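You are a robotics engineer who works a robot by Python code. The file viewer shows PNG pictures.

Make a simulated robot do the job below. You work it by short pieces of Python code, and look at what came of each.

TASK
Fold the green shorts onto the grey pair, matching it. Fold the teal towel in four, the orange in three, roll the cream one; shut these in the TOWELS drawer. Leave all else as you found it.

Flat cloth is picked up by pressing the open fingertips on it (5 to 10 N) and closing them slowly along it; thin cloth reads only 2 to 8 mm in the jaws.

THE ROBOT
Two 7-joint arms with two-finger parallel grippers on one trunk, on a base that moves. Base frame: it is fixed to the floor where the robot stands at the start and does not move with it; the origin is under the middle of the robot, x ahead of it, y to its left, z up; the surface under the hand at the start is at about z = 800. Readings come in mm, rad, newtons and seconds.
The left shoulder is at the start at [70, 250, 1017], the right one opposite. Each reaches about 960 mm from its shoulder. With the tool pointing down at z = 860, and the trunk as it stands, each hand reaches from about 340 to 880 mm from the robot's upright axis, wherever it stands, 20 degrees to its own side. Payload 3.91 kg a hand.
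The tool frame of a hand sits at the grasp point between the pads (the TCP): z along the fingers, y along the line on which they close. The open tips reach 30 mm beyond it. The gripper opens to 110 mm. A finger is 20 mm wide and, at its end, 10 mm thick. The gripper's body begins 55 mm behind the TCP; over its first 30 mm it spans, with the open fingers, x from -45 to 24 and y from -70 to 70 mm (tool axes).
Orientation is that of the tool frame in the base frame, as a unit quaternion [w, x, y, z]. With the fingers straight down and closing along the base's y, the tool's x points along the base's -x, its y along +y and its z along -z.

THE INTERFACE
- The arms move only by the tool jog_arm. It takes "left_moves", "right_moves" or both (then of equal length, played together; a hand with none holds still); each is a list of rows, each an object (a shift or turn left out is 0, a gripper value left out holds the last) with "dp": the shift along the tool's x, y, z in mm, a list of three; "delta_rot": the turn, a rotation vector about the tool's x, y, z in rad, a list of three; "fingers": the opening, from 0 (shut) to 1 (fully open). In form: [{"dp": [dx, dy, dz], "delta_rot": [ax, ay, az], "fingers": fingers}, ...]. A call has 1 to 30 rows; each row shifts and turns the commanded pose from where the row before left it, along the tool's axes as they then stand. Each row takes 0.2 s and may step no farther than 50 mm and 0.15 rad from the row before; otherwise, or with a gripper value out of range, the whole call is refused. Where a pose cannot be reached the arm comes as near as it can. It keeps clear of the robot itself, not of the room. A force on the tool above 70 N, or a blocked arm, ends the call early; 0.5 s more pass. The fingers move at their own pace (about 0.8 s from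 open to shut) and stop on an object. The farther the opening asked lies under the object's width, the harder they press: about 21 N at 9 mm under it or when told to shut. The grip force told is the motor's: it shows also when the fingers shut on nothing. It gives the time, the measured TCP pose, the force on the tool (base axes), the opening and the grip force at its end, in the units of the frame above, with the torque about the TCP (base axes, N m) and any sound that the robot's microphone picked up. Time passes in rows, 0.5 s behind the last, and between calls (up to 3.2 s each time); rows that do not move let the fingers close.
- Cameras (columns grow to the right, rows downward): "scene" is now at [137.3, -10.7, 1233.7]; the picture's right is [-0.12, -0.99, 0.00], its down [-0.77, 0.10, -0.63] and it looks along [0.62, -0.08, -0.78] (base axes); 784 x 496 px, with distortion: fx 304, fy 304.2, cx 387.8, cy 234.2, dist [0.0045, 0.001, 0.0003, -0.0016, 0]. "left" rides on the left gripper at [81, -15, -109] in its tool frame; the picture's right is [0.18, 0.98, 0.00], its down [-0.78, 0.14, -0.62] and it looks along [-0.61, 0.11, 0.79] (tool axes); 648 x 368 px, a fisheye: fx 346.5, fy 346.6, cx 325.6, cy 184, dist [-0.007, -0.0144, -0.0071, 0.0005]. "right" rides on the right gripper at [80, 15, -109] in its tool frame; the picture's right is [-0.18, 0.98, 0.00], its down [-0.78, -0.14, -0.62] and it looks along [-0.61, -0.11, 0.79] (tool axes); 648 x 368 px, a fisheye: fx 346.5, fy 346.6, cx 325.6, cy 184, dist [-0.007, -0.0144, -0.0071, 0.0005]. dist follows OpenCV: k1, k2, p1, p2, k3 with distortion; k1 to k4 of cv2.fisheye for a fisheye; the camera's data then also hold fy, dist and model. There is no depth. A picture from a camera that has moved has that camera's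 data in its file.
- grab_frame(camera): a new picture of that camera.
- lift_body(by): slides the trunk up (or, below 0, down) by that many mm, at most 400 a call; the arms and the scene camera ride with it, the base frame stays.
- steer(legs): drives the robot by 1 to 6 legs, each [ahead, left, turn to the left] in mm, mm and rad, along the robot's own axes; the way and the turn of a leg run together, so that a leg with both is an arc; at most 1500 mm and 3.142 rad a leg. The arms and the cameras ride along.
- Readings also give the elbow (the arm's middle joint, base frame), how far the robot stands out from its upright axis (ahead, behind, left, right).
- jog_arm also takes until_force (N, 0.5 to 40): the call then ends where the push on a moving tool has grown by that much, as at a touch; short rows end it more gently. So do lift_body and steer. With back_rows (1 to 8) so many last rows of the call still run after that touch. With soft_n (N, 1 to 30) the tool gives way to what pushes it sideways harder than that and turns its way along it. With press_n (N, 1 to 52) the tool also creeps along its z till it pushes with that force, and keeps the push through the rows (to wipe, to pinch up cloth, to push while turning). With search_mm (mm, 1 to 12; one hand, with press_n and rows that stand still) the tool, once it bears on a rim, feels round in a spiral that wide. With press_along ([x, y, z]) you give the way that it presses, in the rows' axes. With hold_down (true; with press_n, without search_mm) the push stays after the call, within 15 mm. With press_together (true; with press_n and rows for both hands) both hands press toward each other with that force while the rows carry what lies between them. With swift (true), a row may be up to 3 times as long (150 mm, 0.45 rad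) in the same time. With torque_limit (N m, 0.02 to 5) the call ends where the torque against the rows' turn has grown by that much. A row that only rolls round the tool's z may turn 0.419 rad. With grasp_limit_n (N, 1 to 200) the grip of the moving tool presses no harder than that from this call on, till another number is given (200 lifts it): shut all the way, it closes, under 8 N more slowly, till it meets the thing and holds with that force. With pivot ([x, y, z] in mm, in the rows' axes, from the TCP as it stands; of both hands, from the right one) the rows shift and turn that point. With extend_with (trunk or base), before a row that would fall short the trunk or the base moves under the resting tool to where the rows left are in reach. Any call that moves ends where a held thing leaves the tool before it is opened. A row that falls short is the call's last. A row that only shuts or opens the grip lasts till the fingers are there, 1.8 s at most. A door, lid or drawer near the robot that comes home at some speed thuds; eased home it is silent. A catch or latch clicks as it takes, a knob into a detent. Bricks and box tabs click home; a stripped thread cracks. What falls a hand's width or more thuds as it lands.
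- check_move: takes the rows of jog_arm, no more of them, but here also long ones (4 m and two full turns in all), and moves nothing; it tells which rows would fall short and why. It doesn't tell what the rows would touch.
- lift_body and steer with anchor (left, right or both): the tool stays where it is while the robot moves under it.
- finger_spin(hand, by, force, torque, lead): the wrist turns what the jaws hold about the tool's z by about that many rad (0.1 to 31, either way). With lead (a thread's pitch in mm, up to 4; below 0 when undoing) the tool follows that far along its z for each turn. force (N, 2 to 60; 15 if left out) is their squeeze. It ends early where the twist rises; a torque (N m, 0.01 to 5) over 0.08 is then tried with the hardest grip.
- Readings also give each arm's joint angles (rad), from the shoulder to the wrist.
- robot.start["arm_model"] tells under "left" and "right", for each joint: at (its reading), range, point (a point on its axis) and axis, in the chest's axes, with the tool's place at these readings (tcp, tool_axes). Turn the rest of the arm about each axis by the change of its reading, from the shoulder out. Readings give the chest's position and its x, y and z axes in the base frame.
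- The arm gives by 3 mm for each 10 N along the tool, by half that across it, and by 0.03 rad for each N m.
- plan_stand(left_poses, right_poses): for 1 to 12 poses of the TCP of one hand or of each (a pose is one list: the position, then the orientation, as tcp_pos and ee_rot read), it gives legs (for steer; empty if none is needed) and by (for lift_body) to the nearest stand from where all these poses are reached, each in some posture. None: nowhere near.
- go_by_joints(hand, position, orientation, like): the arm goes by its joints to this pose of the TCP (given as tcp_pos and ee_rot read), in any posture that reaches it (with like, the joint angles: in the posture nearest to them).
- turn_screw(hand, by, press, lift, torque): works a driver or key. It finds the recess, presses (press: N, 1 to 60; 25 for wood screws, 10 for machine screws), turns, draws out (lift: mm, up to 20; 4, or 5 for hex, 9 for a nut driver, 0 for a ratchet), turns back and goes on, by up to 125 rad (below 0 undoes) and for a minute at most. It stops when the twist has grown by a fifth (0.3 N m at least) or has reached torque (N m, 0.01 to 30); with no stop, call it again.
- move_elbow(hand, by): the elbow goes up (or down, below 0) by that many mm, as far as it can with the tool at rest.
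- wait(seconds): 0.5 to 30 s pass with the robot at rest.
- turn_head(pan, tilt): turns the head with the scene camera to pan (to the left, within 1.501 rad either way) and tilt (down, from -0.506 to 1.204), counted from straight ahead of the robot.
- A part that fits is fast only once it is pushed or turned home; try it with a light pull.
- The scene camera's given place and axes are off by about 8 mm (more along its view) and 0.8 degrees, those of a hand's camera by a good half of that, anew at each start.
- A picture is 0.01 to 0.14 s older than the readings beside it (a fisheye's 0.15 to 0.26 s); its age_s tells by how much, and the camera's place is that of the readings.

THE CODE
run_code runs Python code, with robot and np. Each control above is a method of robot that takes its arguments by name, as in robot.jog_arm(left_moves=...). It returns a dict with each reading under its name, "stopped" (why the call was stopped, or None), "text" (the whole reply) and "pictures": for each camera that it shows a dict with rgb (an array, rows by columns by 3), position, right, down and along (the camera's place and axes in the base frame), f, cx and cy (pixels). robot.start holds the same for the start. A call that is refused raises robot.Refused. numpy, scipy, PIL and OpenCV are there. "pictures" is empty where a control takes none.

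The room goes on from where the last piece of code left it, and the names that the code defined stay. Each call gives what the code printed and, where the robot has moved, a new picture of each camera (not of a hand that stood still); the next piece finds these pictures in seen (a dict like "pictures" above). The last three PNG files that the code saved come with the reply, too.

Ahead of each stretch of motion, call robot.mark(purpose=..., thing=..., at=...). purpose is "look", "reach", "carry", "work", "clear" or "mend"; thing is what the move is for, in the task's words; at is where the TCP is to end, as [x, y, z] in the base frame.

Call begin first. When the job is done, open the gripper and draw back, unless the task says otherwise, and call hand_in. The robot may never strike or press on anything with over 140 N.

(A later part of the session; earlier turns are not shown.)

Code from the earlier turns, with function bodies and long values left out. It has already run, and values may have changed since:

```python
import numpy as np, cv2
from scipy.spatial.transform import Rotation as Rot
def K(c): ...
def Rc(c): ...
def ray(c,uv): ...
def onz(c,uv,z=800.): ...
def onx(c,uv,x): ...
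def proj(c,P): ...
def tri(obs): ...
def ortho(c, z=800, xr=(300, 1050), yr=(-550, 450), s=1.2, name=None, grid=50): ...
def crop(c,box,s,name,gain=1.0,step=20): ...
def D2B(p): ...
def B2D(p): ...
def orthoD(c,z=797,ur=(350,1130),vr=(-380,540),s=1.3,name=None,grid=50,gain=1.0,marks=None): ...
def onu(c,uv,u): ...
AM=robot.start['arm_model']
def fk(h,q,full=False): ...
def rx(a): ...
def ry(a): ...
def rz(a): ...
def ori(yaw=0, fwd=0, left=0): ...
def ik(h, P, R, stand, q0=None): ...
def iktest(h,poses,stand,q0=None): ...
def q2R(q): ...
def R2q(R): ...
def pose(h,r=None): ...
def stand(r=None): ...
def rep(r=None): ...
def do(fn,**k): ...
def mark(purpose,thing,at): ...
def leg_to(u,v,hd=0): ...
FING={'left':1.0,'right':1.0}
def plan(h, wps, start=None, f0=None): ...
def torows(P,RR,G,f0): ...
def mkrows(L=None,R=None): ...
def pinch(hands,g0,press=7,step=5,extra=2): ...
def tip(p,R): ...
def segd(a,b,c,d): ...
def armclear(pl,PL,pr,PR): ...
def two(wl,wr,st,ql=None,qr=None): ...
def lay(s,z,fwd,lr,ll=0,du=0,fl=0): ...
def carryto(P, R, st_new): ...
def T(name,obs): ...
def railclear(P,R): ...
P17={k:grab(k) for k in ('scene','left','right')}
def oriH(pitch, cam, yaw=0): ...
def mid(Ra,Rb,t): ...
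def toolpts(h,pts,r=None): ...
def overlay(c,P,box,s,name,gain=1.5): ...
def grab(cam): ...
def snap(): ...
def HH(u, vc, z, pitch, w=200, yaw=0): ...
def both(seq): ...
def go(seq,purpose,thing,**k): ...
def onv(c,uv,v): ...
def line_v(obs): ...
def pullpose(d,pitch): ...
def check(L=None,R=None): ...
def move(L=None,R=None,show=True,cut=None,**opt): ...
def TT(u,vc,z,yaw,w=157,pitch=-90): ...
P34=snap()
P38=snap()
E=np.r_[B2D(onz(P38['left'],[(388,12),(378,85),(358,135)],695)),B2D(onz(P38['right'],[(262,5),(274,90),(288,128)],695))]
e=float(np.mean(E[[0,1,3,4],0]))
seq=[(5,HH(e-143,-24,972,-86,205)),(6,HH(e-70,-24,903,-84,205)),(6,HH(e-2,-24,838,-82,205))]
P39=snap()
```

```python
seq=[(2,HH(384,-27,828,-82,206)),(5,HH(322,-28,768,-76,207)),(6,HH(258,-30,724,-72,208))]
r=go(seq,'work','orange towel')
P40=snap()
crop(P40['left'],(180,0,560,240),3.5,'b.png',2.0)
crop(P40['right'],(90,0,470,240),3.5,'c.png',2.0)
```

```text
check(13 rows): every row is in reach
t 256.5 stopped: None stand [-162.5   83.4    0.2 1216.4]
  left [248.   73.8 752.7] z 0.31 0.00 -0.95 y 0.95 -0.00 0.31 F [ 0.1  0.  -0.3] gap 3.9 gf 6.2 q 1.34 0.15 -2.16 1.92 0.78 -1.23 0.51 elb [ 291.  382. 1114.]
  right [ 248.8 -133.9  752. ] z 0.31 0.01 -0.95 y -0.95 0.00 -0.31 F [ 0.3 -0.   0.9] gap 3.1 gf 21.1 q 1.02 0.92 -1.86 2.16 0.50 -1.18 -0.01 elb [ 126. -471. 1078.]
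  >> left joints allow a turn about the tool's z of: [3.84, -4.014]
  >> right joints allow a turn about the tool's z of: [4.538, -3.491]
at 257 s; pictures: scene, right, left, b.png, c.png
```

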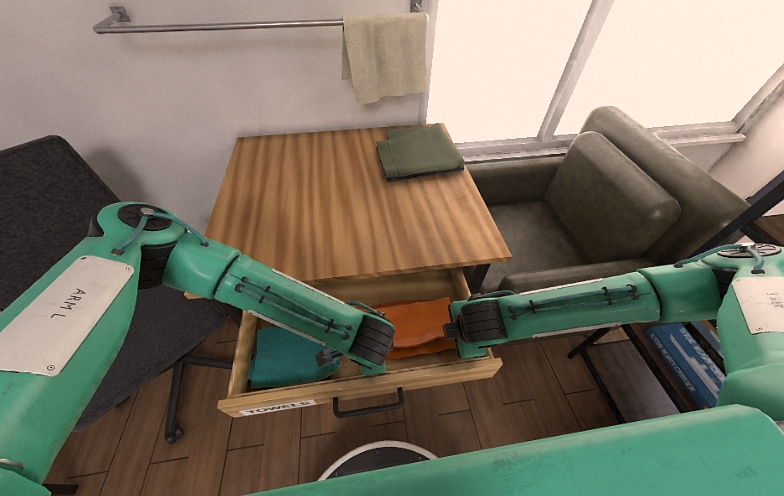

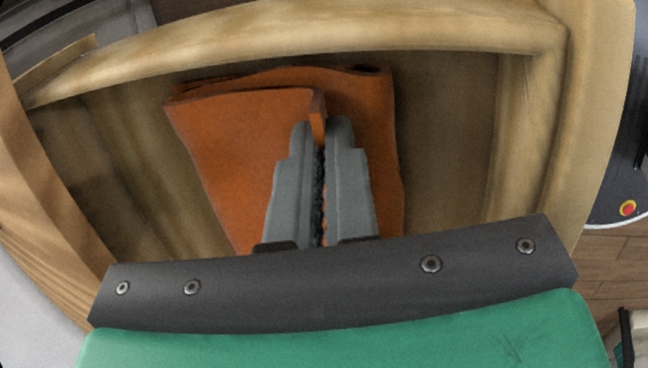

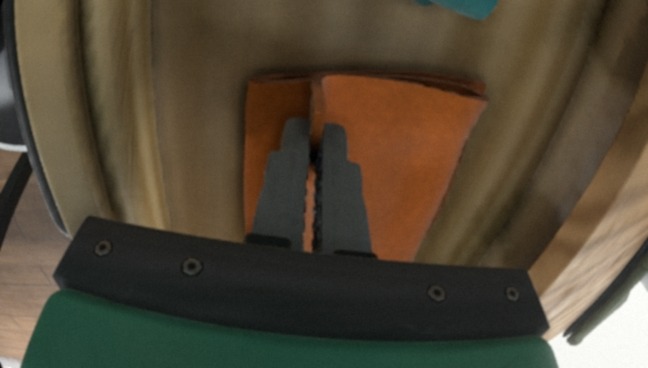

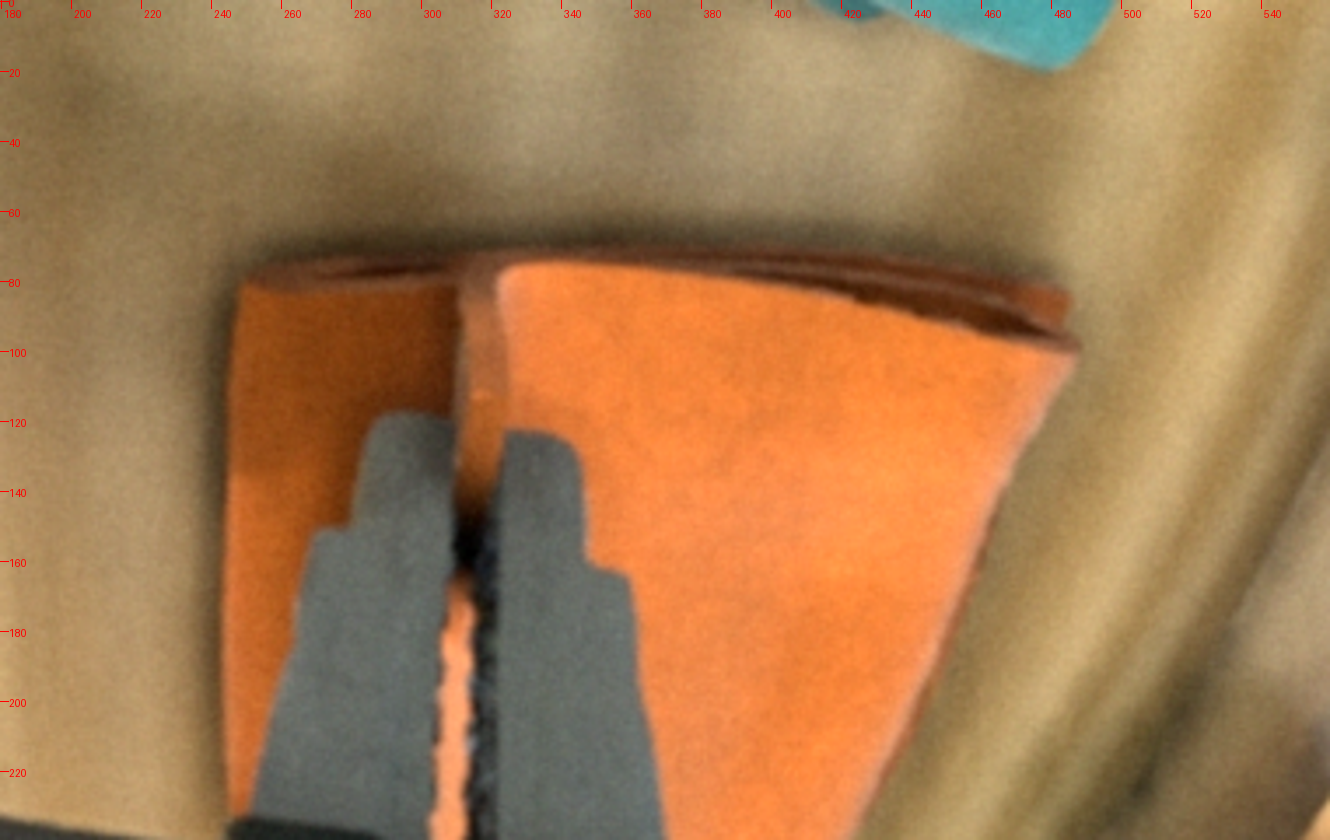

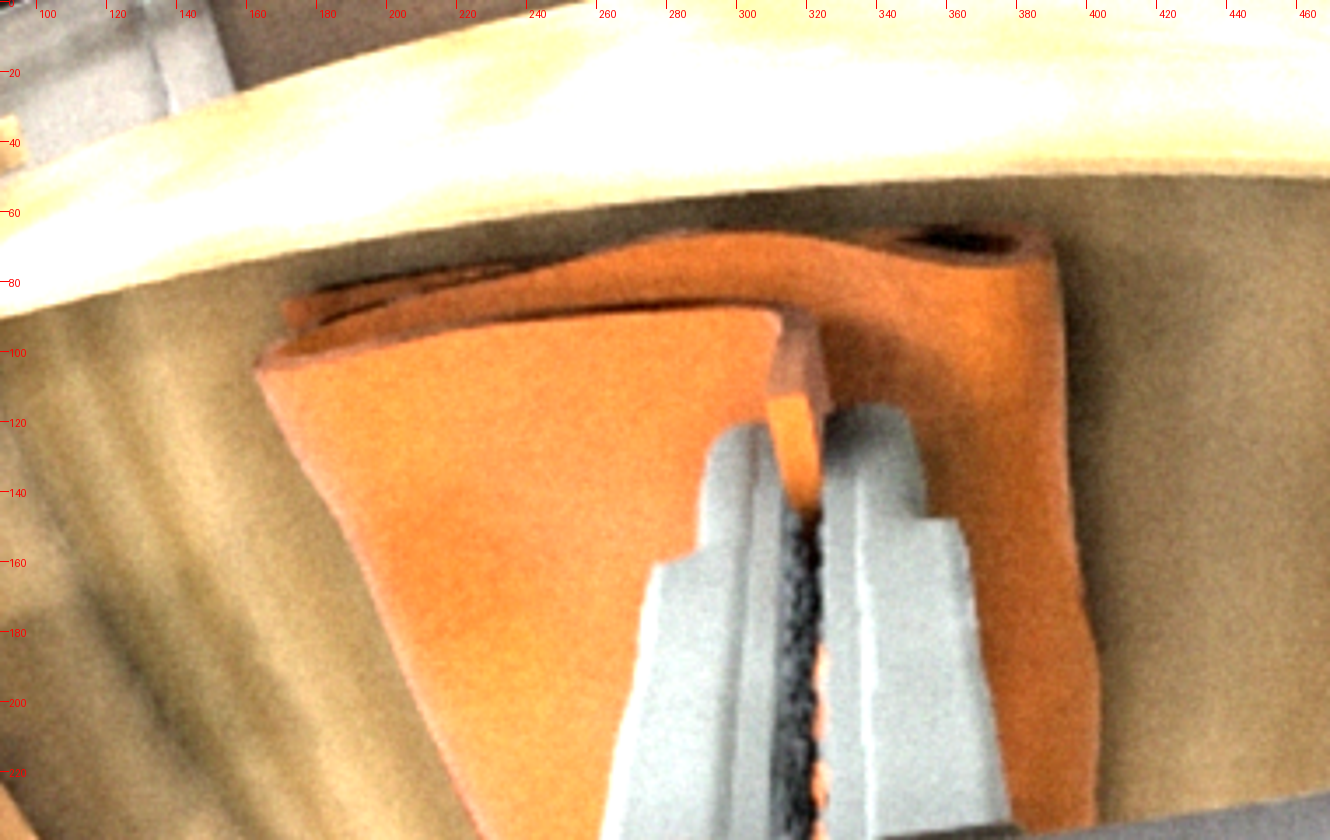

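```python
seq=[(2,HH(257,-33,723,-72,211)),(2,HH(255,-33,725,-72,211),16),(4,HH(232,-33,765,-74,211),18),(6,HH(300,-20,880,-74,260),30)]
r=go(seq,'clear','orange towel')
P41=snap()
orthoD(P41['scene'],z=708,name='a.png',gain=1.3,ur=(150,480),vr=(-220,400),s=2)
```

```text
check(14 rows): every row is in reach
t 260.0 stopped: None stand [-162.6   83.4    0.2 1222.4]
  left [291.3 110.6 908.4] z 0.28 0.00 -0.96 y 0.96 0.00 0.28 F [ 0.1 -0.2 -0.2] gap 31.1 gf 0.0 q 1.61 0.33 -1.99 2.10 1.10 -1.28 0.31 elb [ 289.  452. 1230.]
  right [ 291.4 -149.5  909. ] z 0.27 -0.00 -0.96 y -0.96 -0.00 -0.27 F [ 0.1 -0.1  0.6] gap 30.2 gf 0.1 q 1.31 1.03 -1.70 2.30 0.95 -1.34 -0.20 elb [ 126. -496. 1162.]
  >> left joints allow a turn about the tool's z of: [3.665, -3.316]
  >> right joints allow a turn about the tool's z of: [3.84, -3.142]
at 260 s; pictures: scene, right, left, a.png
```

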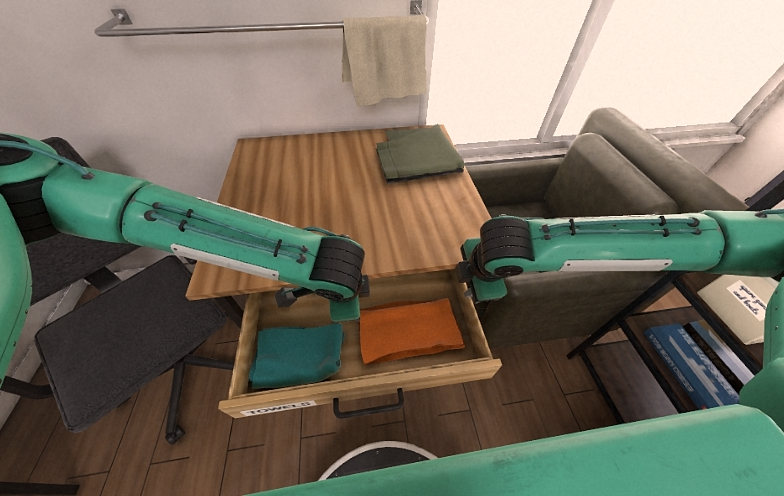

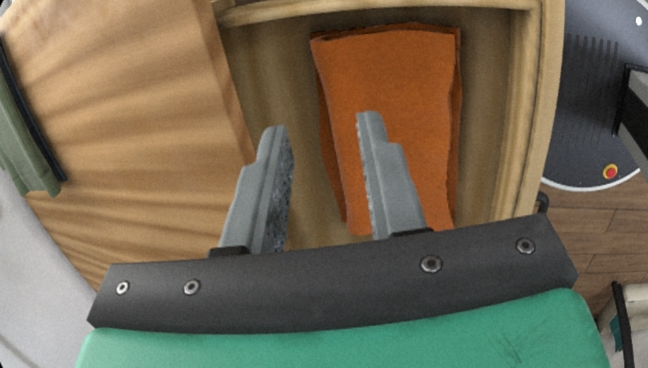

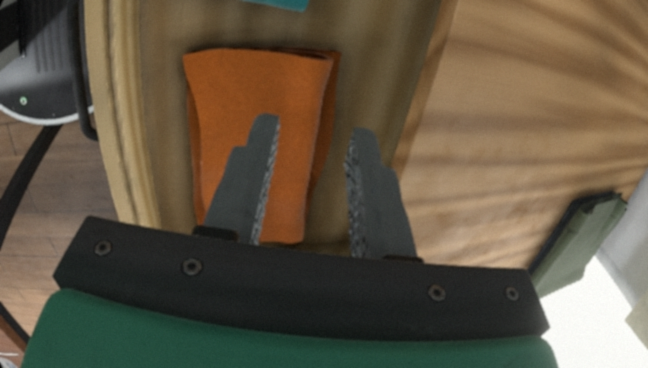

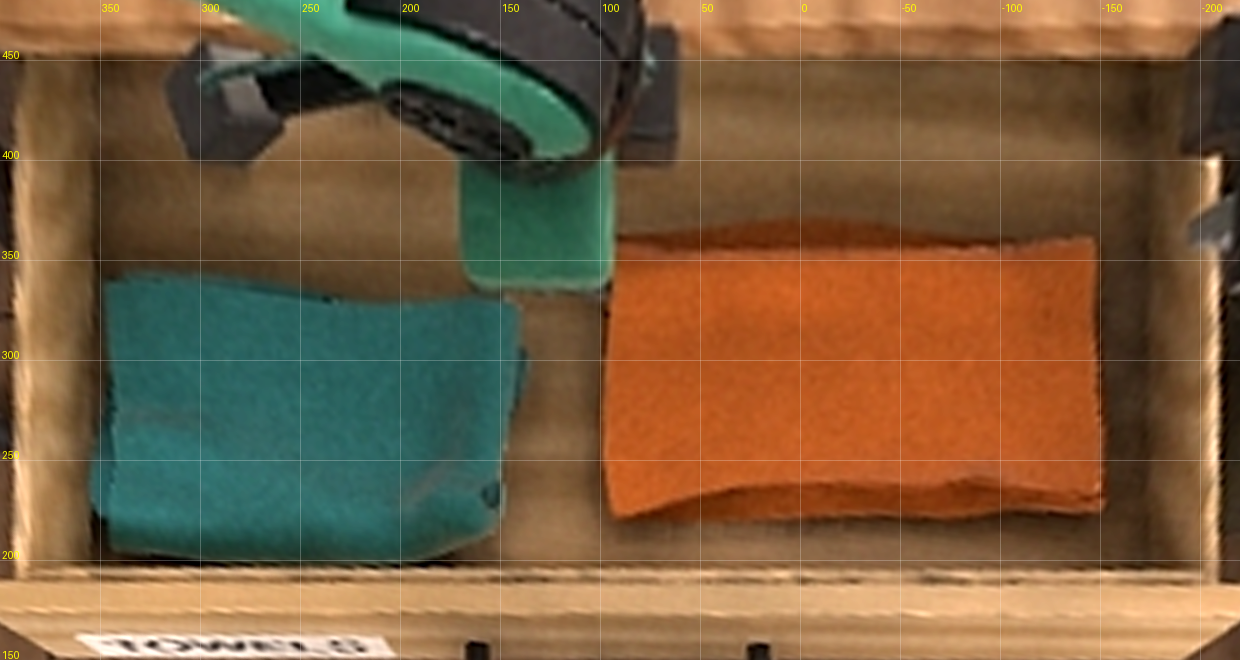

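```python
crop(P34['scene'],(440,85,580,200),8,'a.png',1.1,10)
crop(P41['scene'],(325,0,445,120),8,'b.png',1.1,10)
crop(P17['scene'],(270,95,430,245),6.5,'c.png',1.1,10)
```

```text
at 260 s; pictures: a.png, b.png, c.png
```

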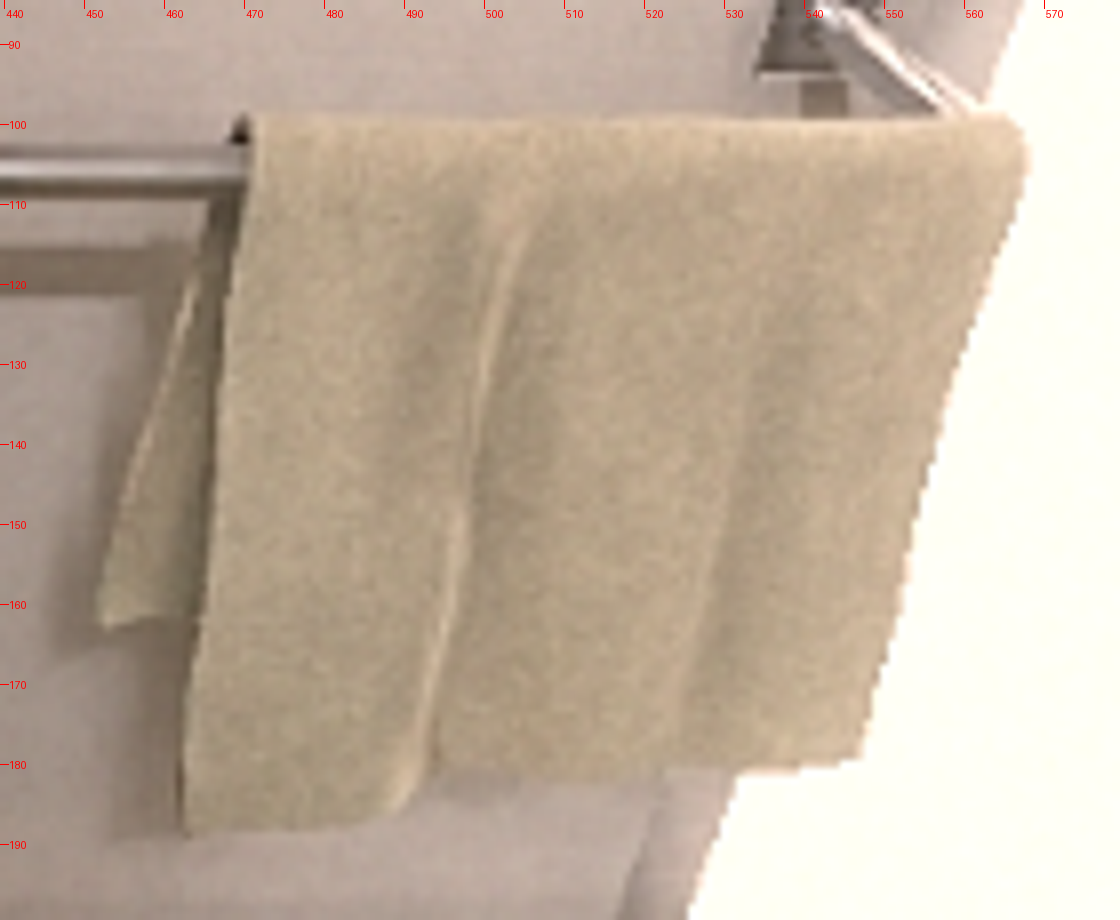

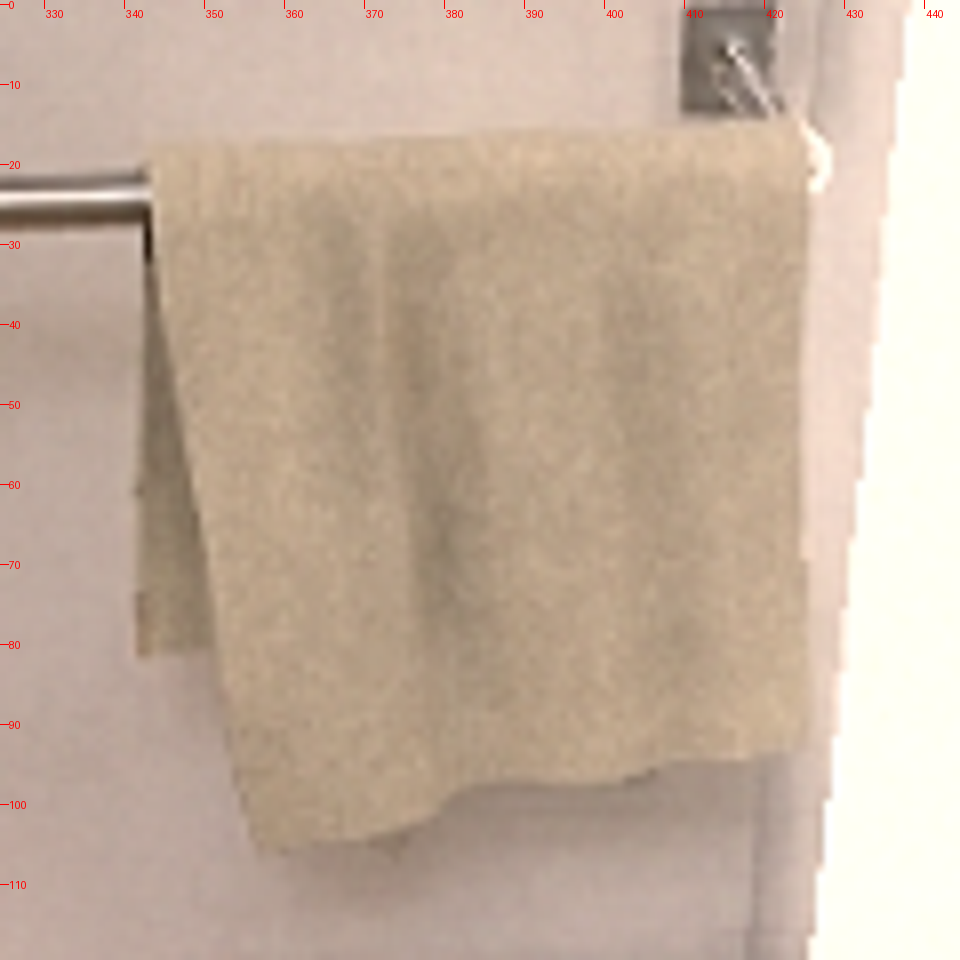

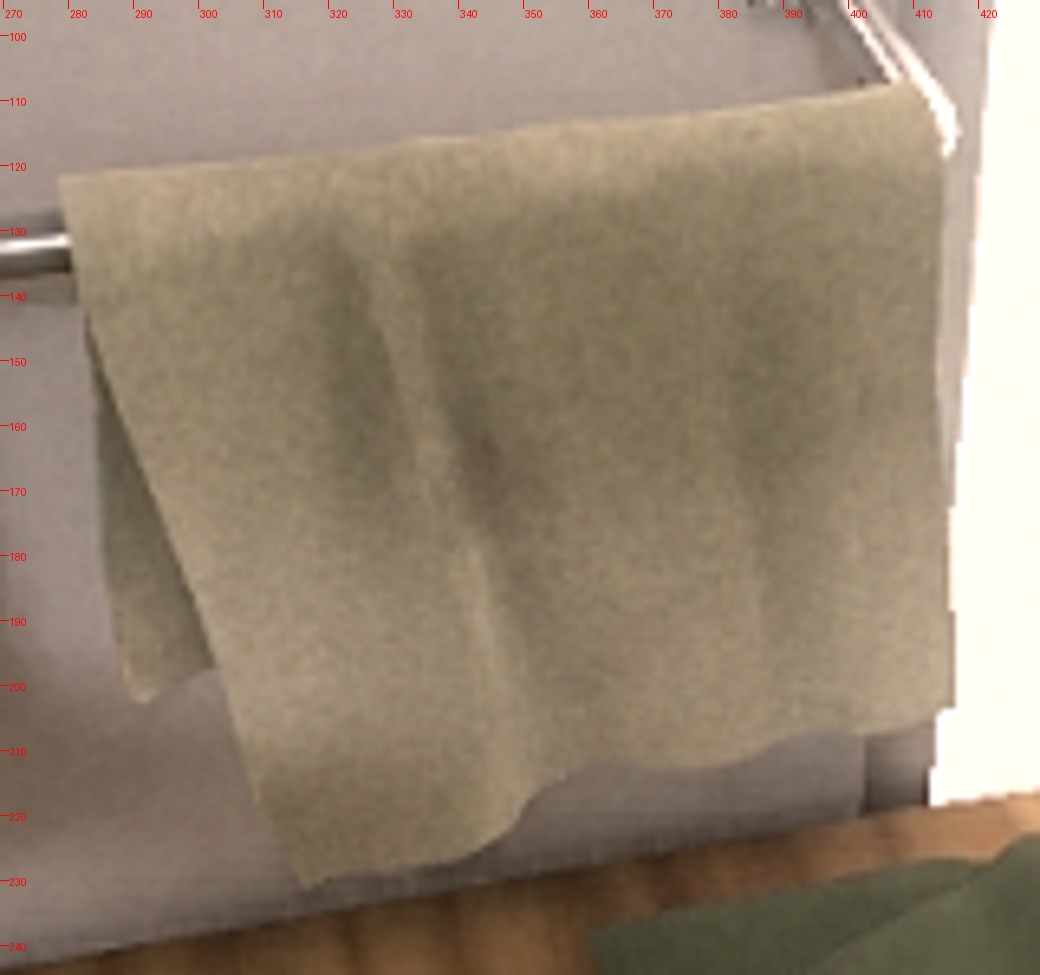

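```python
a,b,c=P34['scene'],P41['scene'],P17['scene']
CBL=T('bl',[(a,(462.7,189)),(b,(356.5,106)),(c,(316.5,231))])
CBR=T('br',[(a,(547,179)),(b,(425,93)),(c,(416,203))])
T('back bl',[(a,(452.5,163)),(b,(341.7,81.5)),(c,(290.5,202))])
T('bl+50',[(a,(485,187)),(b,(372,104)),(c,(342,226))])
def oriS(h,al,tilt=0):
    # fingers point inward; al=0: camera up; al grows with the winding (top toward the robot); tilt: fingers lean down
    s=-1 if h=='left' else 1
    z=np.array([0,s,0.]);x=np.array([0,0,1.]);R=np.stack([x,np.cross(z,x),z],1)
    return rx(-s*tilt)@ry(-al)@R
for st in [(170,-20,0,1216),(170,-20,0,1110)]:
  for h,P in (('left',(945,0,985)),('right',(955,-125,1005))):
    for al in (0,180):
        q0=np.array(AM[h]['at']);best=[]
        for q7 in (-2.5,0,2.5):
            q0[6]=q7;q,e,er,pts=ik(h,P,oriS(h,al),st,q0)
            if e<2: best.append(np.round(q,2).tolist()+pts[3].round().tolist())
        print(st[3],h,al);[print('   ',b) for b in best]
```

```text
bl [946.4  34.1 969.1] [0.5 0.8 1.1]
br [ 944.6 -191.1 1000.6] [2.1 2.3 0.9]
back bl [ 965.5   71.6 1041.2] [1.3 1.8 1.1]
bl+50 [931.8 -19.5 982.8] [3.1 5.4 2.5]
1216 left 0
    [1.42, 0.2, -2.17, 0.65, 0.63, 1.23, -2.08, 630.0, 297.0, 1149.0]
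    [1.12, 0.22, -1.12, 0.65, 2.67, -1.21, 1.4, 599.0, 305.0, 1052.0]
    [1.03, 0.17, -0.8, 0.65, 2.34, -1.27, 1.49, 590.0, 286.0, 1027.0]
1216 left 180
    [1.09, 0.21, -1.03, 0.65, 2.57, -1.22, -1.71, 596.0, 300.0, 1044.0]
    [1.02, 0.16, -0.74, 0.65, 2.28, -1.29, -1.63, 588.0, 282.0, 1023.0]
    [1.38, 0.23, -2.0, 0.65, 0.45, 1.21, 1.11, 626.0, 305.0, 1135.0]
1216 right 0
    [1.43, 0.32, -2.13, 0.61, 0.55, 1.36, -2.02, 622.0, -375.0, 1155.0]
    [1.13, 0.32, -1.05, 0.61, 2.64, -1.36, 1.43, 595.0, -377.0, 1064.0]
    [1.07, 0.27, -0.76, 0.61, 2.35, -1.41, 1.51, 589.0, -360.0, 1043.0]
1216 right 180
    [1.11, 0.31, -0.97, 0.61, 2.56, -1.37, -1.69, 593.0, -373.0, 1058.0]
    [1.05, 0.26, -0.7, 0.61, 2.29, -1.42, -1.62, 588.0, -356.0, 1039.0]
1110 left 0
    [1.61, 0.29, -2.14, 0.86, 0.6, 1.13, -2.0, 629.0, 332.0, 1116.0]
    [1.25, 0.33, -1.22, 0.86, 2.76, -1.09, 1.56, 609.0, 345.0, 998.0]
    [1.11, 0.24, -0.8, 0.86, 2.32, -1.19, 1.72, 598.0, 315.0, 949.0]
1110 left 180
    [1.2, 0.31, -1.09, 0.86, 2.63, -1.11, -1.53, 605.0, 338.0, 982.0]
    [1.08, 0.22, -0.72, 0.86, 2.25, -1.21, -1.4, 596.0, 307.0, 941.0]
    [1.54, 0.33, -1.94, 0.86, 0.39, 1.09, 1.23, 625.0, 344.0, 1091.0]
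1110 right 0
    [1.61, 0.41, -2.11, 0.81, 0.51, 1.27, -1.92, 615.0, -409.0, 1119.0]
    [1.26, 0.42, -1.13, 0.81, 2.72, -1.25, 1.59, 598.0, -414.0, 1005.0]
    [1.14, 0.34, -0.75, 0.81, 2.36, -1.33, 1.72, 594.0, -388.0, 966.0]
1110 right 180
    [1.22, 0.41, -1.03, 0.81, 2.62, -1.27, -1.51, 597.0, -409.0, 994.0]
    [1.12, 0.32, -0.68, 0.81, 2.28, -1.36, -1.4, 593.0, -381.0, 959.0]
at 260 s; pictures: none, as the robot has not moved
```

```python
def simseq(h,poses,q,verbose=False,n=6):
    # poses: (P, al, tilt, stand)
    out=[]
    for (P0_,a0,t0,s0),(P1_,a1,t1,s1) in zip(poses[:-1],poses[1:]):
        for t in np.linspace(0,1,n+1)[1:]:
            P=np.array(P0_)*(1-t)+np.array(P1_)*t;st=tuple(np.array(s0)*(1-t)+np.array(s1)*t)
            q,e,er,pts=ik(h,P,oriS(h,a0*(1-t)+a1*t,t0*(1-t)+t1*t),st,q)
        print('   ',np.array(P1_,float),a1,'err %.0f %.2f'%(e,er),'q',' '.join('%.2f'%x for x in q),pts[3].round())
    return q
s1=(165,-20,0,1216);s2=(60,190,0,1216)
for h,sg,P in (('left',1,(946,14,980)),('right',-1,(946,-171,1008))):
    for al,q0 in ((0,[1.42,.2,-2.17,.65,.63,1.23,-2.08]),(180,[1.38,.23,-2,.65,.45,1.21,1.11]),(0,[1.1,.22,-1.0,.65,2.55,-1.2,1.4]),(180,[1.09,.21,-1.03,.65,2.57,-1.22,-1.7])):
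        print(h,al,q0)
        simseq(h,[(P,al,0,s1),(P,al,0,s1),((650,-40+sg*105,1330),al+60,0,s1),((600,190+sg*105,1100),al+160,0,s2),((720,190+sg*105,835),al+200,15,s2)],np.array(q0))
```

```text
left 0 [1.42, 0.2, -2.17, 0.65, 0.63, 1.23, -2.08]
    [946.  14. 980.] 0 err 0 0.00 q 1.40 0.19 -2.18 0.58 0.62 1.28 -2.07 [ 625.  294. 1141.]
    [ 650.   65. 1330.] 60 err 0 0.00 q 2.14 0.99 -1.95 2.06 0.39 0.56 -2.69 [ 437.  558. 1338.]
    [ 600.  295. 1100.] 160 err 0 0.00 q 1.64 0.94 -1.98 1.89 -2.77 -0.70 -1.77 [ 381.  756. 1226.]
    [720. 295. 835.] 200 err 0 0.00 q 1.32 0.51 -2.13 1.10 -2.83 -0.94 -2.60 [ 474.  625. 1120.]
left 180 [1.38, 0.23, -2, 0.65, 0.45, 1.21, 1.11]
    [946.  14. 980.] 180 err 0 0.00 q 1.36 0.22 -2.00 0.58 0.45 1.26 1.12 [ 620.  301. 1128.]
    [ 650.   65. 1330.] 240 err 0 0.00 q 1.99 1.01 -1.76 2.06 0.19 0.54 0.62 [ 445.  563. 1306.]
    [ 600.  295. 1100.] 340 err 0 0.00 q 1.13 0.96 -1.32 1.89 -0.23 0.68 -1.27 [ 353.  761. 1117.]
    [720. 295. 835.] 380 err 0 0.00 q 0.92 0.57 -1.31 1.10 -0.54 0.98 -2.15 [ 413.  641. 1012.]
left 0 [1.1, 0.22, -1.0, 0.65, 2.55, -1.2, 1.4]
    [946.  14. 980.] 0 err 0 0.00 q 1.10 0.20 -1.01 0.58 2.56 -1.28 1.41 [ 593.  296. 1047.]
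    [ 650.   65. 1330.] 60 err 0 0.00 q 1.19 0.85 -0.76 2.06 2.33 -0.71 1.49 [ 495.  526. 1130.]
    [ 600.  295. 1100.] 160 err 0 0.00 q 0.53 0.59 -0.42 1.89 2.09 -1.05 -0.64 [318. 661. 937.]
    [720. 295. 835.] 200 err 0 0.00 q 0.60 0.35 -0.54 1.10 1.87 -1.29 -1.88 [362. 570. 915.]
left 180 [1.09, 0.21, -1.03, 0.65, 2.57, -1.22, -1.7]
    [946.  14. 980.] 180 err 0 0.00 q 1.10 0.20 -1.02 0.58 2.58 -1.27 -1.73 [ 594.  297. 1048.]
    [ 650.   65. 1330.] 240 err 0 0.00 q 1.20 0.86 -0.78 2.06 2.34 -0.71 -1.66 [ 494.  528. 1133.]
    [ 600.  295. 1100.] 340 err 0 0.00 q 1.39 0.98 -1.65 1.89 0.07 0.66 -1.53 [ 367.  764. 1172.]
    [720. 295. 835.] 380 err 0 0.00 q 1.08 0.58 -1.62 1.10 -0.23 0.93 -2.31 [ 436.  645. 1054.]
right 0 [1.42, 0.2, -2.17, 0.65, 0.63, 1.23, -2.08]
    [ 946. -171. 1008.] 0 err 0 0.00 q 1.46 0.37 -2.20 0.61 0.59 1.43 -2.03 [ 611. -396. 1163.]
    [ 650. -145. 1330.] 60 err 0 0.00 q 2.19 1.09 -2.00 2.05 0.31 0.67 -2.63 [ 404. -613. 1327.]
    [ 600.   85. 1100.] 160 err 0 0.00 q 1.74 0.92 -2.11 1.88 -2.66 -0.74 -1.86 [ 383. -366. 1250.]
    [720.  85. 835.] 200 err 0 0.00 q 1.32 0.52 -2.13 1.10 -2.83 -0.95 -2.60 [ 473. -241. 1121.]
right 180 [1.38, 0.23, -2, 0.65, 0.45, 1.21, 1.11]
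    [ 946. -171. 1008.] 180 err 0 0.00 q 1.41 0.39 -2.02 0.61 0.42 1.41 1.15 [ 606. -404. 1149.]
    [ 650. -145. 1330.] 240 err 0 0.00 q 2.01 1.12 -1.78 2.05 0.15 0.65 0.65 [ 412. -617. 1296.]
    [ 600.   85. 1100.] 340 err 0 0.00 q 1.16 0.98 -1.37 1.88 -0.18 0.69 -1.32 [ 352. -379. 1127.]
    [720.  85. 835.] 380 err 0 0.00 q 0.95 0.58 -1.36 1.10 -0.49 0.98 -2.18 [ 415. -259. 1020.]
right 0 [1.1, 0.22, -1.0, 0.65, 2.55, -1.2, 1.4]
    [ 946. -171. 1008.] 0 err 0 0.00 q 1.12 0.38 -0.98 0.61 2.59 -1.43 1.45 [ 581. -398. 1063.]
    [ 650. -145. 1330.] 60 err 0 0.00 q 1.12 0.94 -0.66 2.05 2.44 -0.80 1.41 [ 465. -581. 1124.]
    [ 600.   85. 1100.] 160 err 0 0.00 q 0.52 0.59 -0.40 1.88 2.09 -1.07 -0.65 [ 315. -274.  935.]
    [720.  85. 835.] 200 err 0 0.00 q 0.60 0.35 -0.52 1.10 1.86 -1.31 -1.89 [ 361. -184.  915.]
right 180 [1.09, 0.21, -1.03, 0.65, 2.57, -1.22, -1.7]
    [ 946. -171. 1008.] 180 err 0 0.00 q 1.12 0.38 -1.00 0.61 2.61 -1.42 -1.69 [ 582. -398. 1064.]
    [ 650. -145. 1330.] 240 err 0 0.00 q 1.13 0.94 -0.68 2.05 2.45 -0.79 -1.74 [ 464. -583. 1127.]
    [ 600.   85. 1100.] 340 err 0 0.00 q 1.42 0.99 -1.69 1.88 0.11 0.68 -1.56 [ 364. -380. 1180.]
    [720.  85. 835.] 380 err 0 0.00 q 1.10 0.59 -1.66 1.10 -0.19 0.94 -2.33 [ 437. -261. 1060.]
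at 260 s; pictures: none, as the robot has not moved
```

```python
mark('reach','cream towel',(935,-240,1009))
r=do('steer',legs=[leg_to(172,-45,0)]);rep()
RLs=rz(10)@oriS('left',0,-6);RRs=rz(-10)@oriS('right',0,4)
print(RLs[:,2],RRs[:,2])
gl=np.array([943,19,984.]);gr=np.array([945,-176,1009.])
L=[(8,(790,70,975),mid(pose('left')[1],RLs,.55),40),(9,gl-68*RLs[:,2],RLs,44)]
R=[(8,(790,-270,990),mid(pose('right')[1],RRs,.55),40),(9,gr-68*RRs[:,2],RRs,44)]
c=check(L,R)
if 'every row' in c['text']: move(L,R)
r=do('turn_head',pan=0.0,tilt=0.7)
P42=snap()
```

```text
t 262.6 stopped: None stand [ 170.3  -42.9    0.1 1222.4]
  left [621.8 -18.5 909.7] z 0.28 0.00 -0.96 y 0.96 -0.00 0.28 F [-0.2  0.1 -0.5] gap 31.1 gf 0.1 q 1.61 0.33 -1.99 2.10 1.10 -1.28 0.32 elb [ 623.  321. 1230.]
  right [ 620.8 -278.6  910.7] z 0.28 -0.00 -0.96 y -0.96 0.00 -0.28 F [ 0.1 -0.2  0. ] gap 30.2 gf 0.1 q 1.31 1.03 -1.70 2.30 0.95 -1.34 -0.20 elb [ 455. -624. 1163.]
[ 0.2 -1.   0.1] [ 0.2  1.  -0.1]
Traceback (most recent call last):
  File "code81", line 9, in <module>
    c=check(L,R)
  File "code57", line 7, in check
    for h,tr in trs.items(): torows(*tr,FING[h])
                             ~~~~~~^^^^^^^^^^^^^
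  File "code8", line 52, in torows
    assert np.linalg.norm(dr)<0.1495,('turn',k,np.linalg.norm(dr))
           ^^^^^^^^^^^^^^^^^^^^^^^^^
AssertionError: ('turn', 1, np.float64(0.17374993316608323))
at 263 s; pictures: scene, right, left
```

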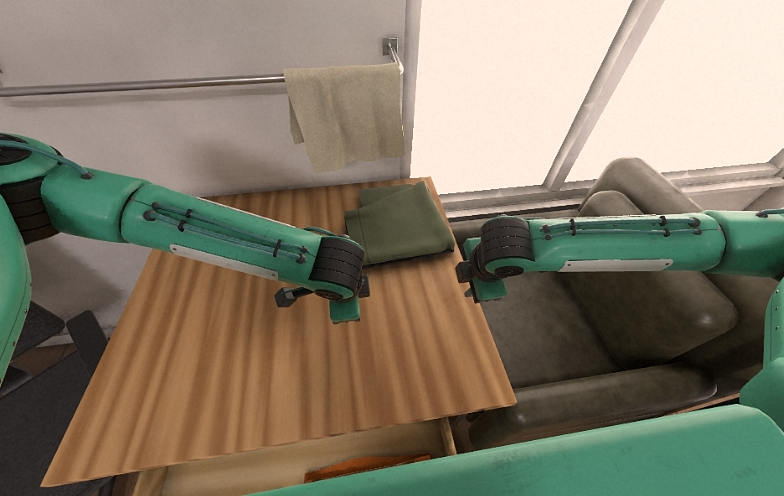

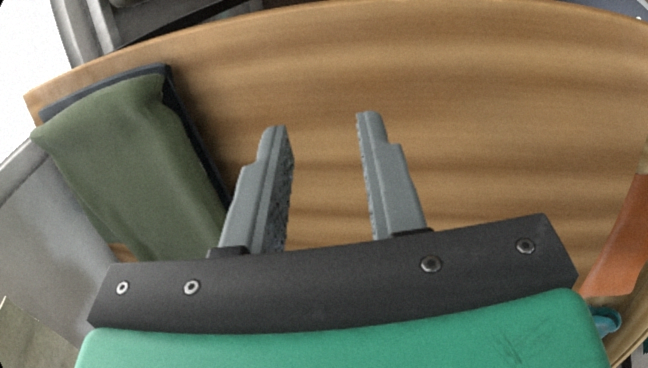

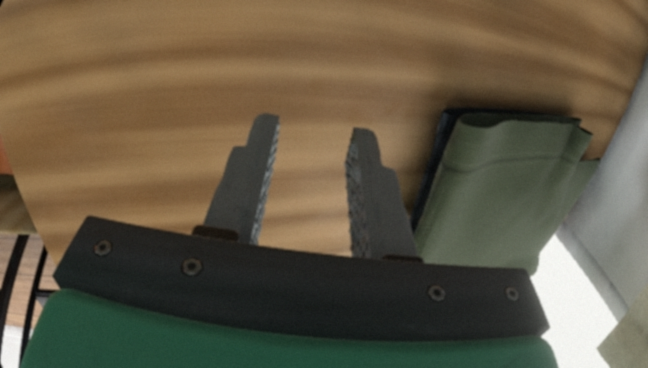

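```python
d=grab('scene');crop(d,(275,55,415,185),7,'a.png',1.2,10)
L=[(10,(790,70,975),mid(pose('left')[1],RLs,.55),40),(10,gl-68*RLs[:,2],RLs,44)]
R=[(10,(790,-270,990),mid(pose('right')[1],RRs,.55),40),(10,gr-68*RRs[:,2],RRs,44)]
c=check(L,R)
if 'every row' in c['text']: move(L,R)
P42=snap()
crop(P42['scene'],(240,55,470,215),6,'b.png',1.2,10)
```

```text
Traceback (most recent call last):
  File "code82", line 5, in <module>
    c=check(L,R)
  File "code57", line 7, in check
    for h,tr in trs.items(): torows(*tr,FING[h])
                             ~~~~~~^^^^^^^^^^^^^
  File "code8", line 52, in torows
    assert np.linalg.norm(dr)<0.1495,('turn',k,np.linalg.norm(dr))
           ^^^^^^^^^^^^^^^^^^^^^^^^^
AssertionError: ('turn', 3, np.float64(0.1582028627772281))
at 263 s; pictures: a.png
```

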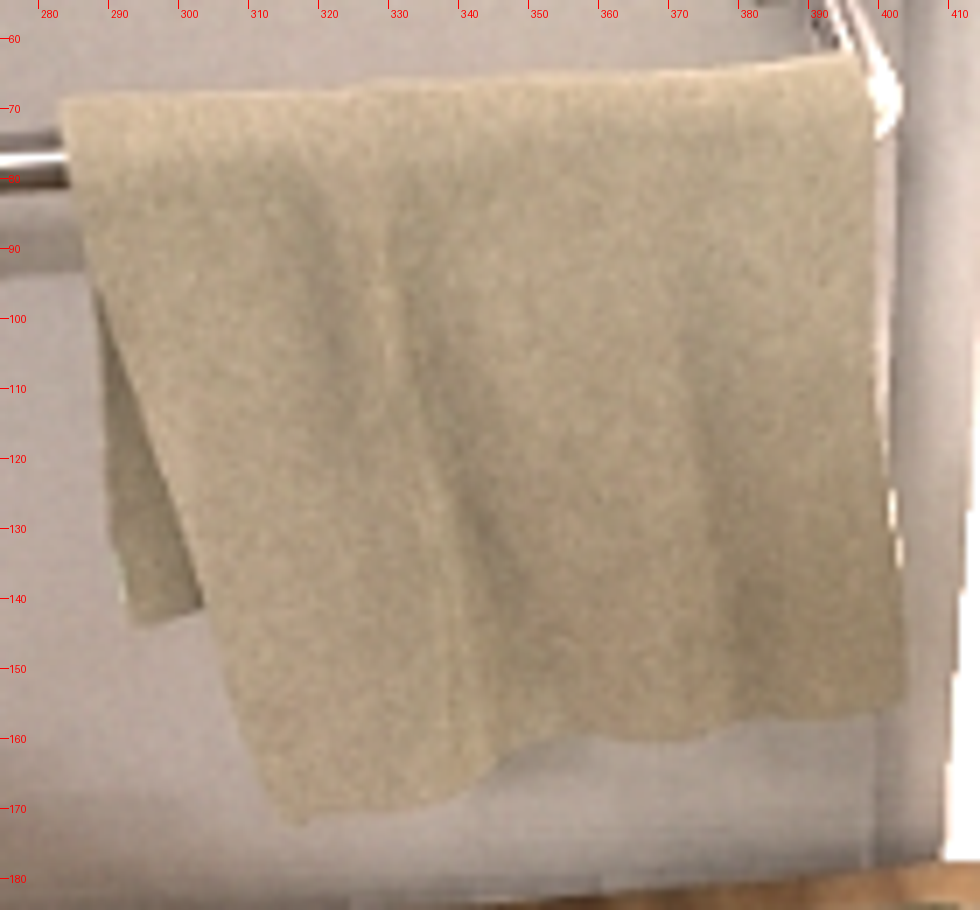

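```python
a,b,c17=P34['scene'],P41['scene'],P17['scene']
T('bl',[(a,(462.7,189)),(c17,(316.5,231)),(d,(316,172.5))])
T('br',[(a,(547,179)),(c17,(416,203)),(d,(404,155))])
def blend(h,Rt,ts):
    Rc0=pose(h)[1];sg=1 if h=='left' else -1
    # roll of +90 deg winding about the tool z:
    roll=lambda al: Rot.from_rotvec([0,0,np.radians(al)*sg]).as_matrix()
    assert np.allclose(oriS(h,0)@roll(90),oriS(h,90),atol=1e-6)
    Rn=Rt@roll(180)
    return [mid(Rc0,Rn,t)@roll(-180*t) for t in ts]
ts=[.25,.5,.75,1.]
pl,pr=pose('left')[0],pose('right')[0]
el,er_=gl-68*RLs[:,2],gr-68*RRs[:,2]
L=[(7 if i<3 else 9,pl+(el-pl)*np.array([t**1.2,t**.7,t**.6]),Rm,44) for i,(t,Rm) in enumerate(zip(ts,blend('left',RLs,ts)))]
R=[(7 if i<3 else 9,pr+(er_-pr)*np.array([t**1.2,t,t**.6]),Rm,44) for i,(t,Rm) in enumerate(zip(ts,blend('right',RRs,ts)))]
c=check(L,R)
if 'every row' in c['text']: move(L,R)
P42=snap()
crop(P42['scene'],(240,55,470,215),6,'b.png',1.2,10)
```

```text
bl [950.8  32.8 965.4] [0.8 1.1 1. ]
br [ 942.3 -190.8 1002.7] [0.9 1.3 1.5]
Traceback (most recent call last):
  File "code83", line 17, in <module>
    c=check(L,R)
  File "code57", line 7, in check
    for h,tr in trs.items(): torows(*tr,FING[h])
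                             ~~~~~~^^^^^^^^^^^^^
  File "code8", line 52, in torows
    assert np.linalg.norm(dr)<0.1495,('turn',k,np.linalg.norm(dr))
           ^^^^^^^^^^^^^^^^^^^^^^^^^
AssertionError: ('turn', 4, np.float64(0.1520705672754518))
at 263 s; pictures: none, as the robot has not moved
```

```python
def even(h,Pf,Rf,g,n=30):
    t=np.linspace(0,1,201);Rs=Rf(t);Ps=np.array([Pf(x) for x in t])
    s=np.r_[0,np.cumsum([Rot.from_matrix(Rs[i].T@Rs[i+1]).magnitude() for i in range(200)])]
    w=np.ones(n);w[[0,-1]]=.55;w[[1,-2]]=.85;k=np.r_[0,np.cumsum(w)]/w.sum()
    tt=np.interp(k*s[-1],s,t);print(h,'turn',s[-1])
    return np.array([Pf(x) for x in tt]),np.array(Rf(tt)),np.interp(np.arange(n+1),[0,4,n],[FING[h]*110,g,g])
gl=np.array([945,18,981.]);gr=np.array([944,-176,1010.]);el,er_=gl-68*RLs[:,2],gr-68*RRs[:,2]
L=even('left',lambda t:pl+(el-pl)*np.array([t**1.1,1-(1-t)**1.6,1-(1-t)**2]),lambda ts:blend('left',RLs,ts),44)
R=even('right',lambda t:pr+(er_-pr)*np.array([t**1.1,t,1-(1-t)**2]),lambda ts:blend('right',RRs,ts),44)
c=check(L,R)
if 'every row' in c['text']: move(L,R)
P42=snap()
crop(P42['scene'],(240,55,470,215),6,'b.png',1.2,10)
```

```text
left turn 3.8676314184110185
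right turn 3.785385867098807
check(30 rows): every row is in reach
t 269.0 stopped: None stand [ 170.2  -43.     0.1 1215.9]
  left [934.6  84.2 972.2] z 0.17 -0.98 0.11 y -0.98 -0.17 0.00 F [-0.   0.4 -0.6] gap 44.0 gf 0.0 q 0.87 0.39 -0.72 0.90 2.47 -1.16 1.47 elb [536. 347. 986.]
  right [ 934.1 -242.7 1013.2] z 0.17 0.98 -0.07 y 0.99 -0.17 -0.00 F [0.7 0.1 0.6] gap 44.2 gf 0.1 q 0.98 0.58 -0.85 0.99 2.45 -1.17 1.62 elb [ 533. -497. 1037.]
  >> left joints allow a turn about the tool's z of: [4.538, -1.571]
  >> right joints allow a turn about the tool's z of: [1.571, -4.712]
at 269 s; pictures: scene, right, left, b.png
```

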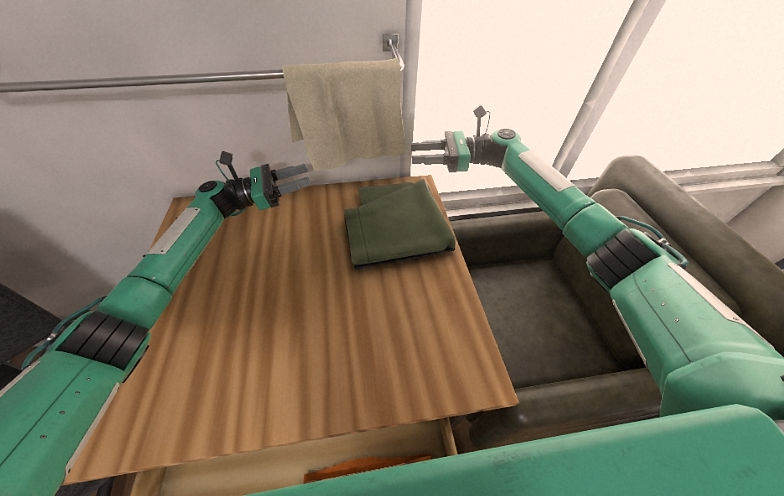

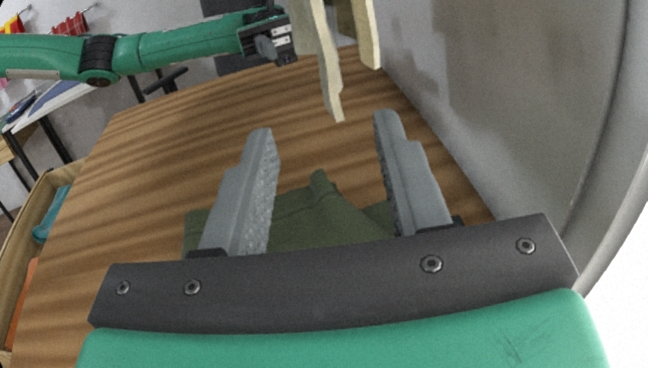

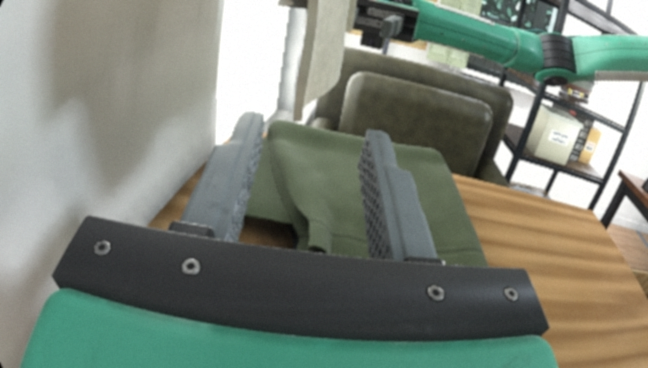

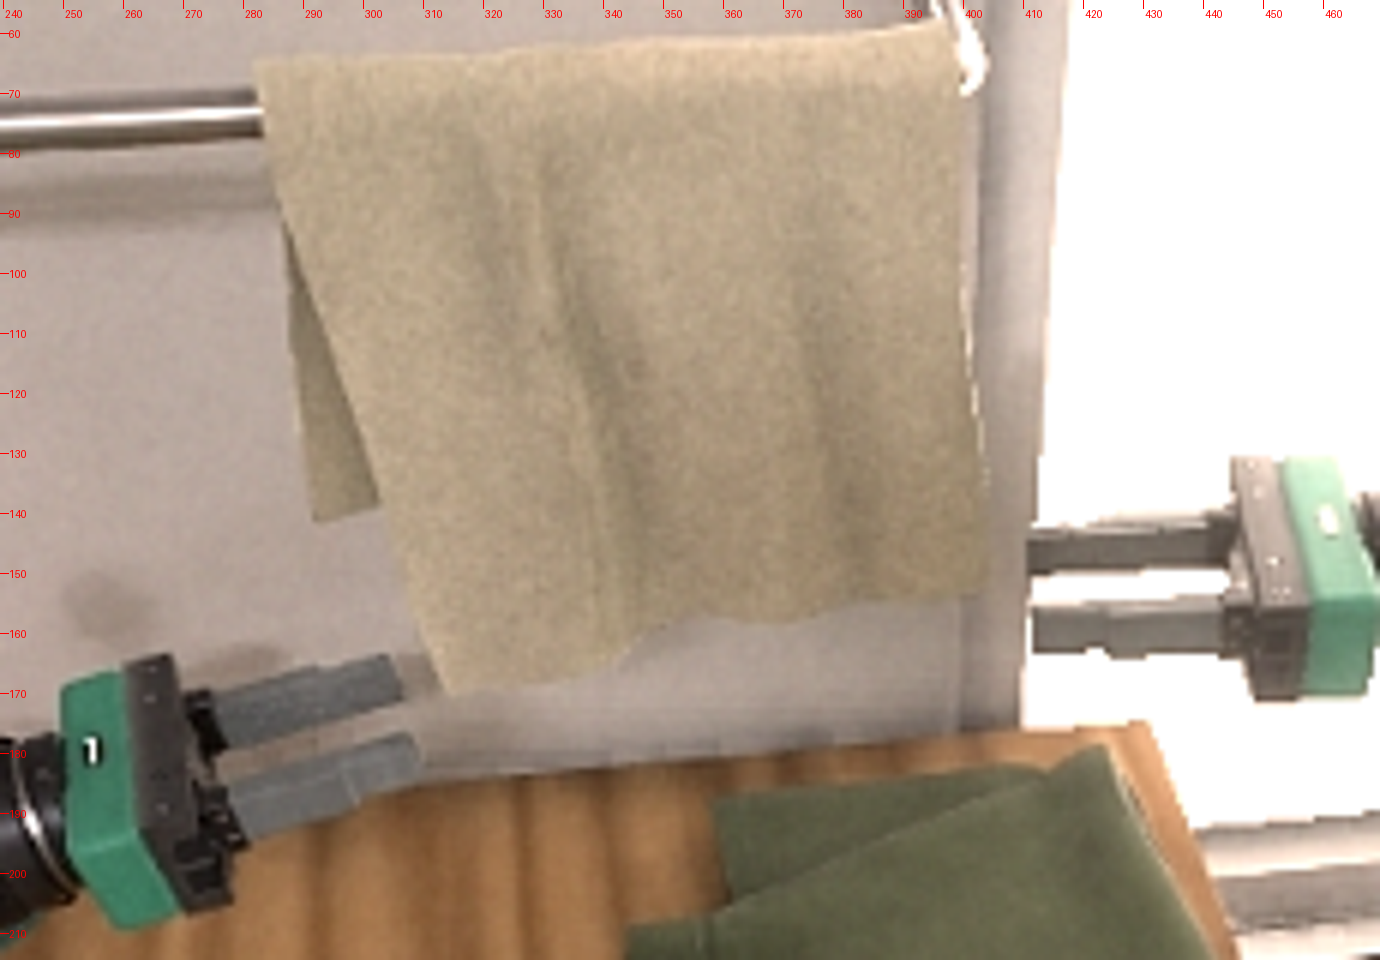

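```python
rep()
```

```text
t 269.0 stopped: None stand [ 170.2  -43.     0.1 1215.9]
  left [934.6  84.2 972.2] z 0.17 -0.98 0.11 y -0.98 -0.17 0.00 F [-0.   0.4 -0.6] gap 44.0 gf 0.0 q 0.87 0.39 -0.72 0.90 2.47 -1.16 1.47 elb [536. 347. 986.]
  right [ 934.1 -242.7 1013.2] z 0.17 0.98 -0.07 y 0.99 -0.17 -0.00 F [0.7 0.1 0.6] gap 44.2 gf 0.1 q 0.98 0.58 -0.85 0.99 2.45 -1.17 1.62 elb [ 533. -497. 1037.]
  >> left joints allow a turn about the tool's z of: [4.538, -1.571]
  >> right joints allow a turn about the tool's z of: [1.571, -4.712]
at 269 s; pictures: none, as the robot has not moved
```

```python
P43=snap()
crop(P43['scene'],(0,0,784,496),1.6,'s.png',step=50)
crop(P43['left'],(0,0,648,368),1.8,'l.png',step=50)
crop(P43['right'],(0,0,648,368),1.8,'r.png',step=50)
```

```text
at 269 s; pictures: s.png, l.png, r.png
```

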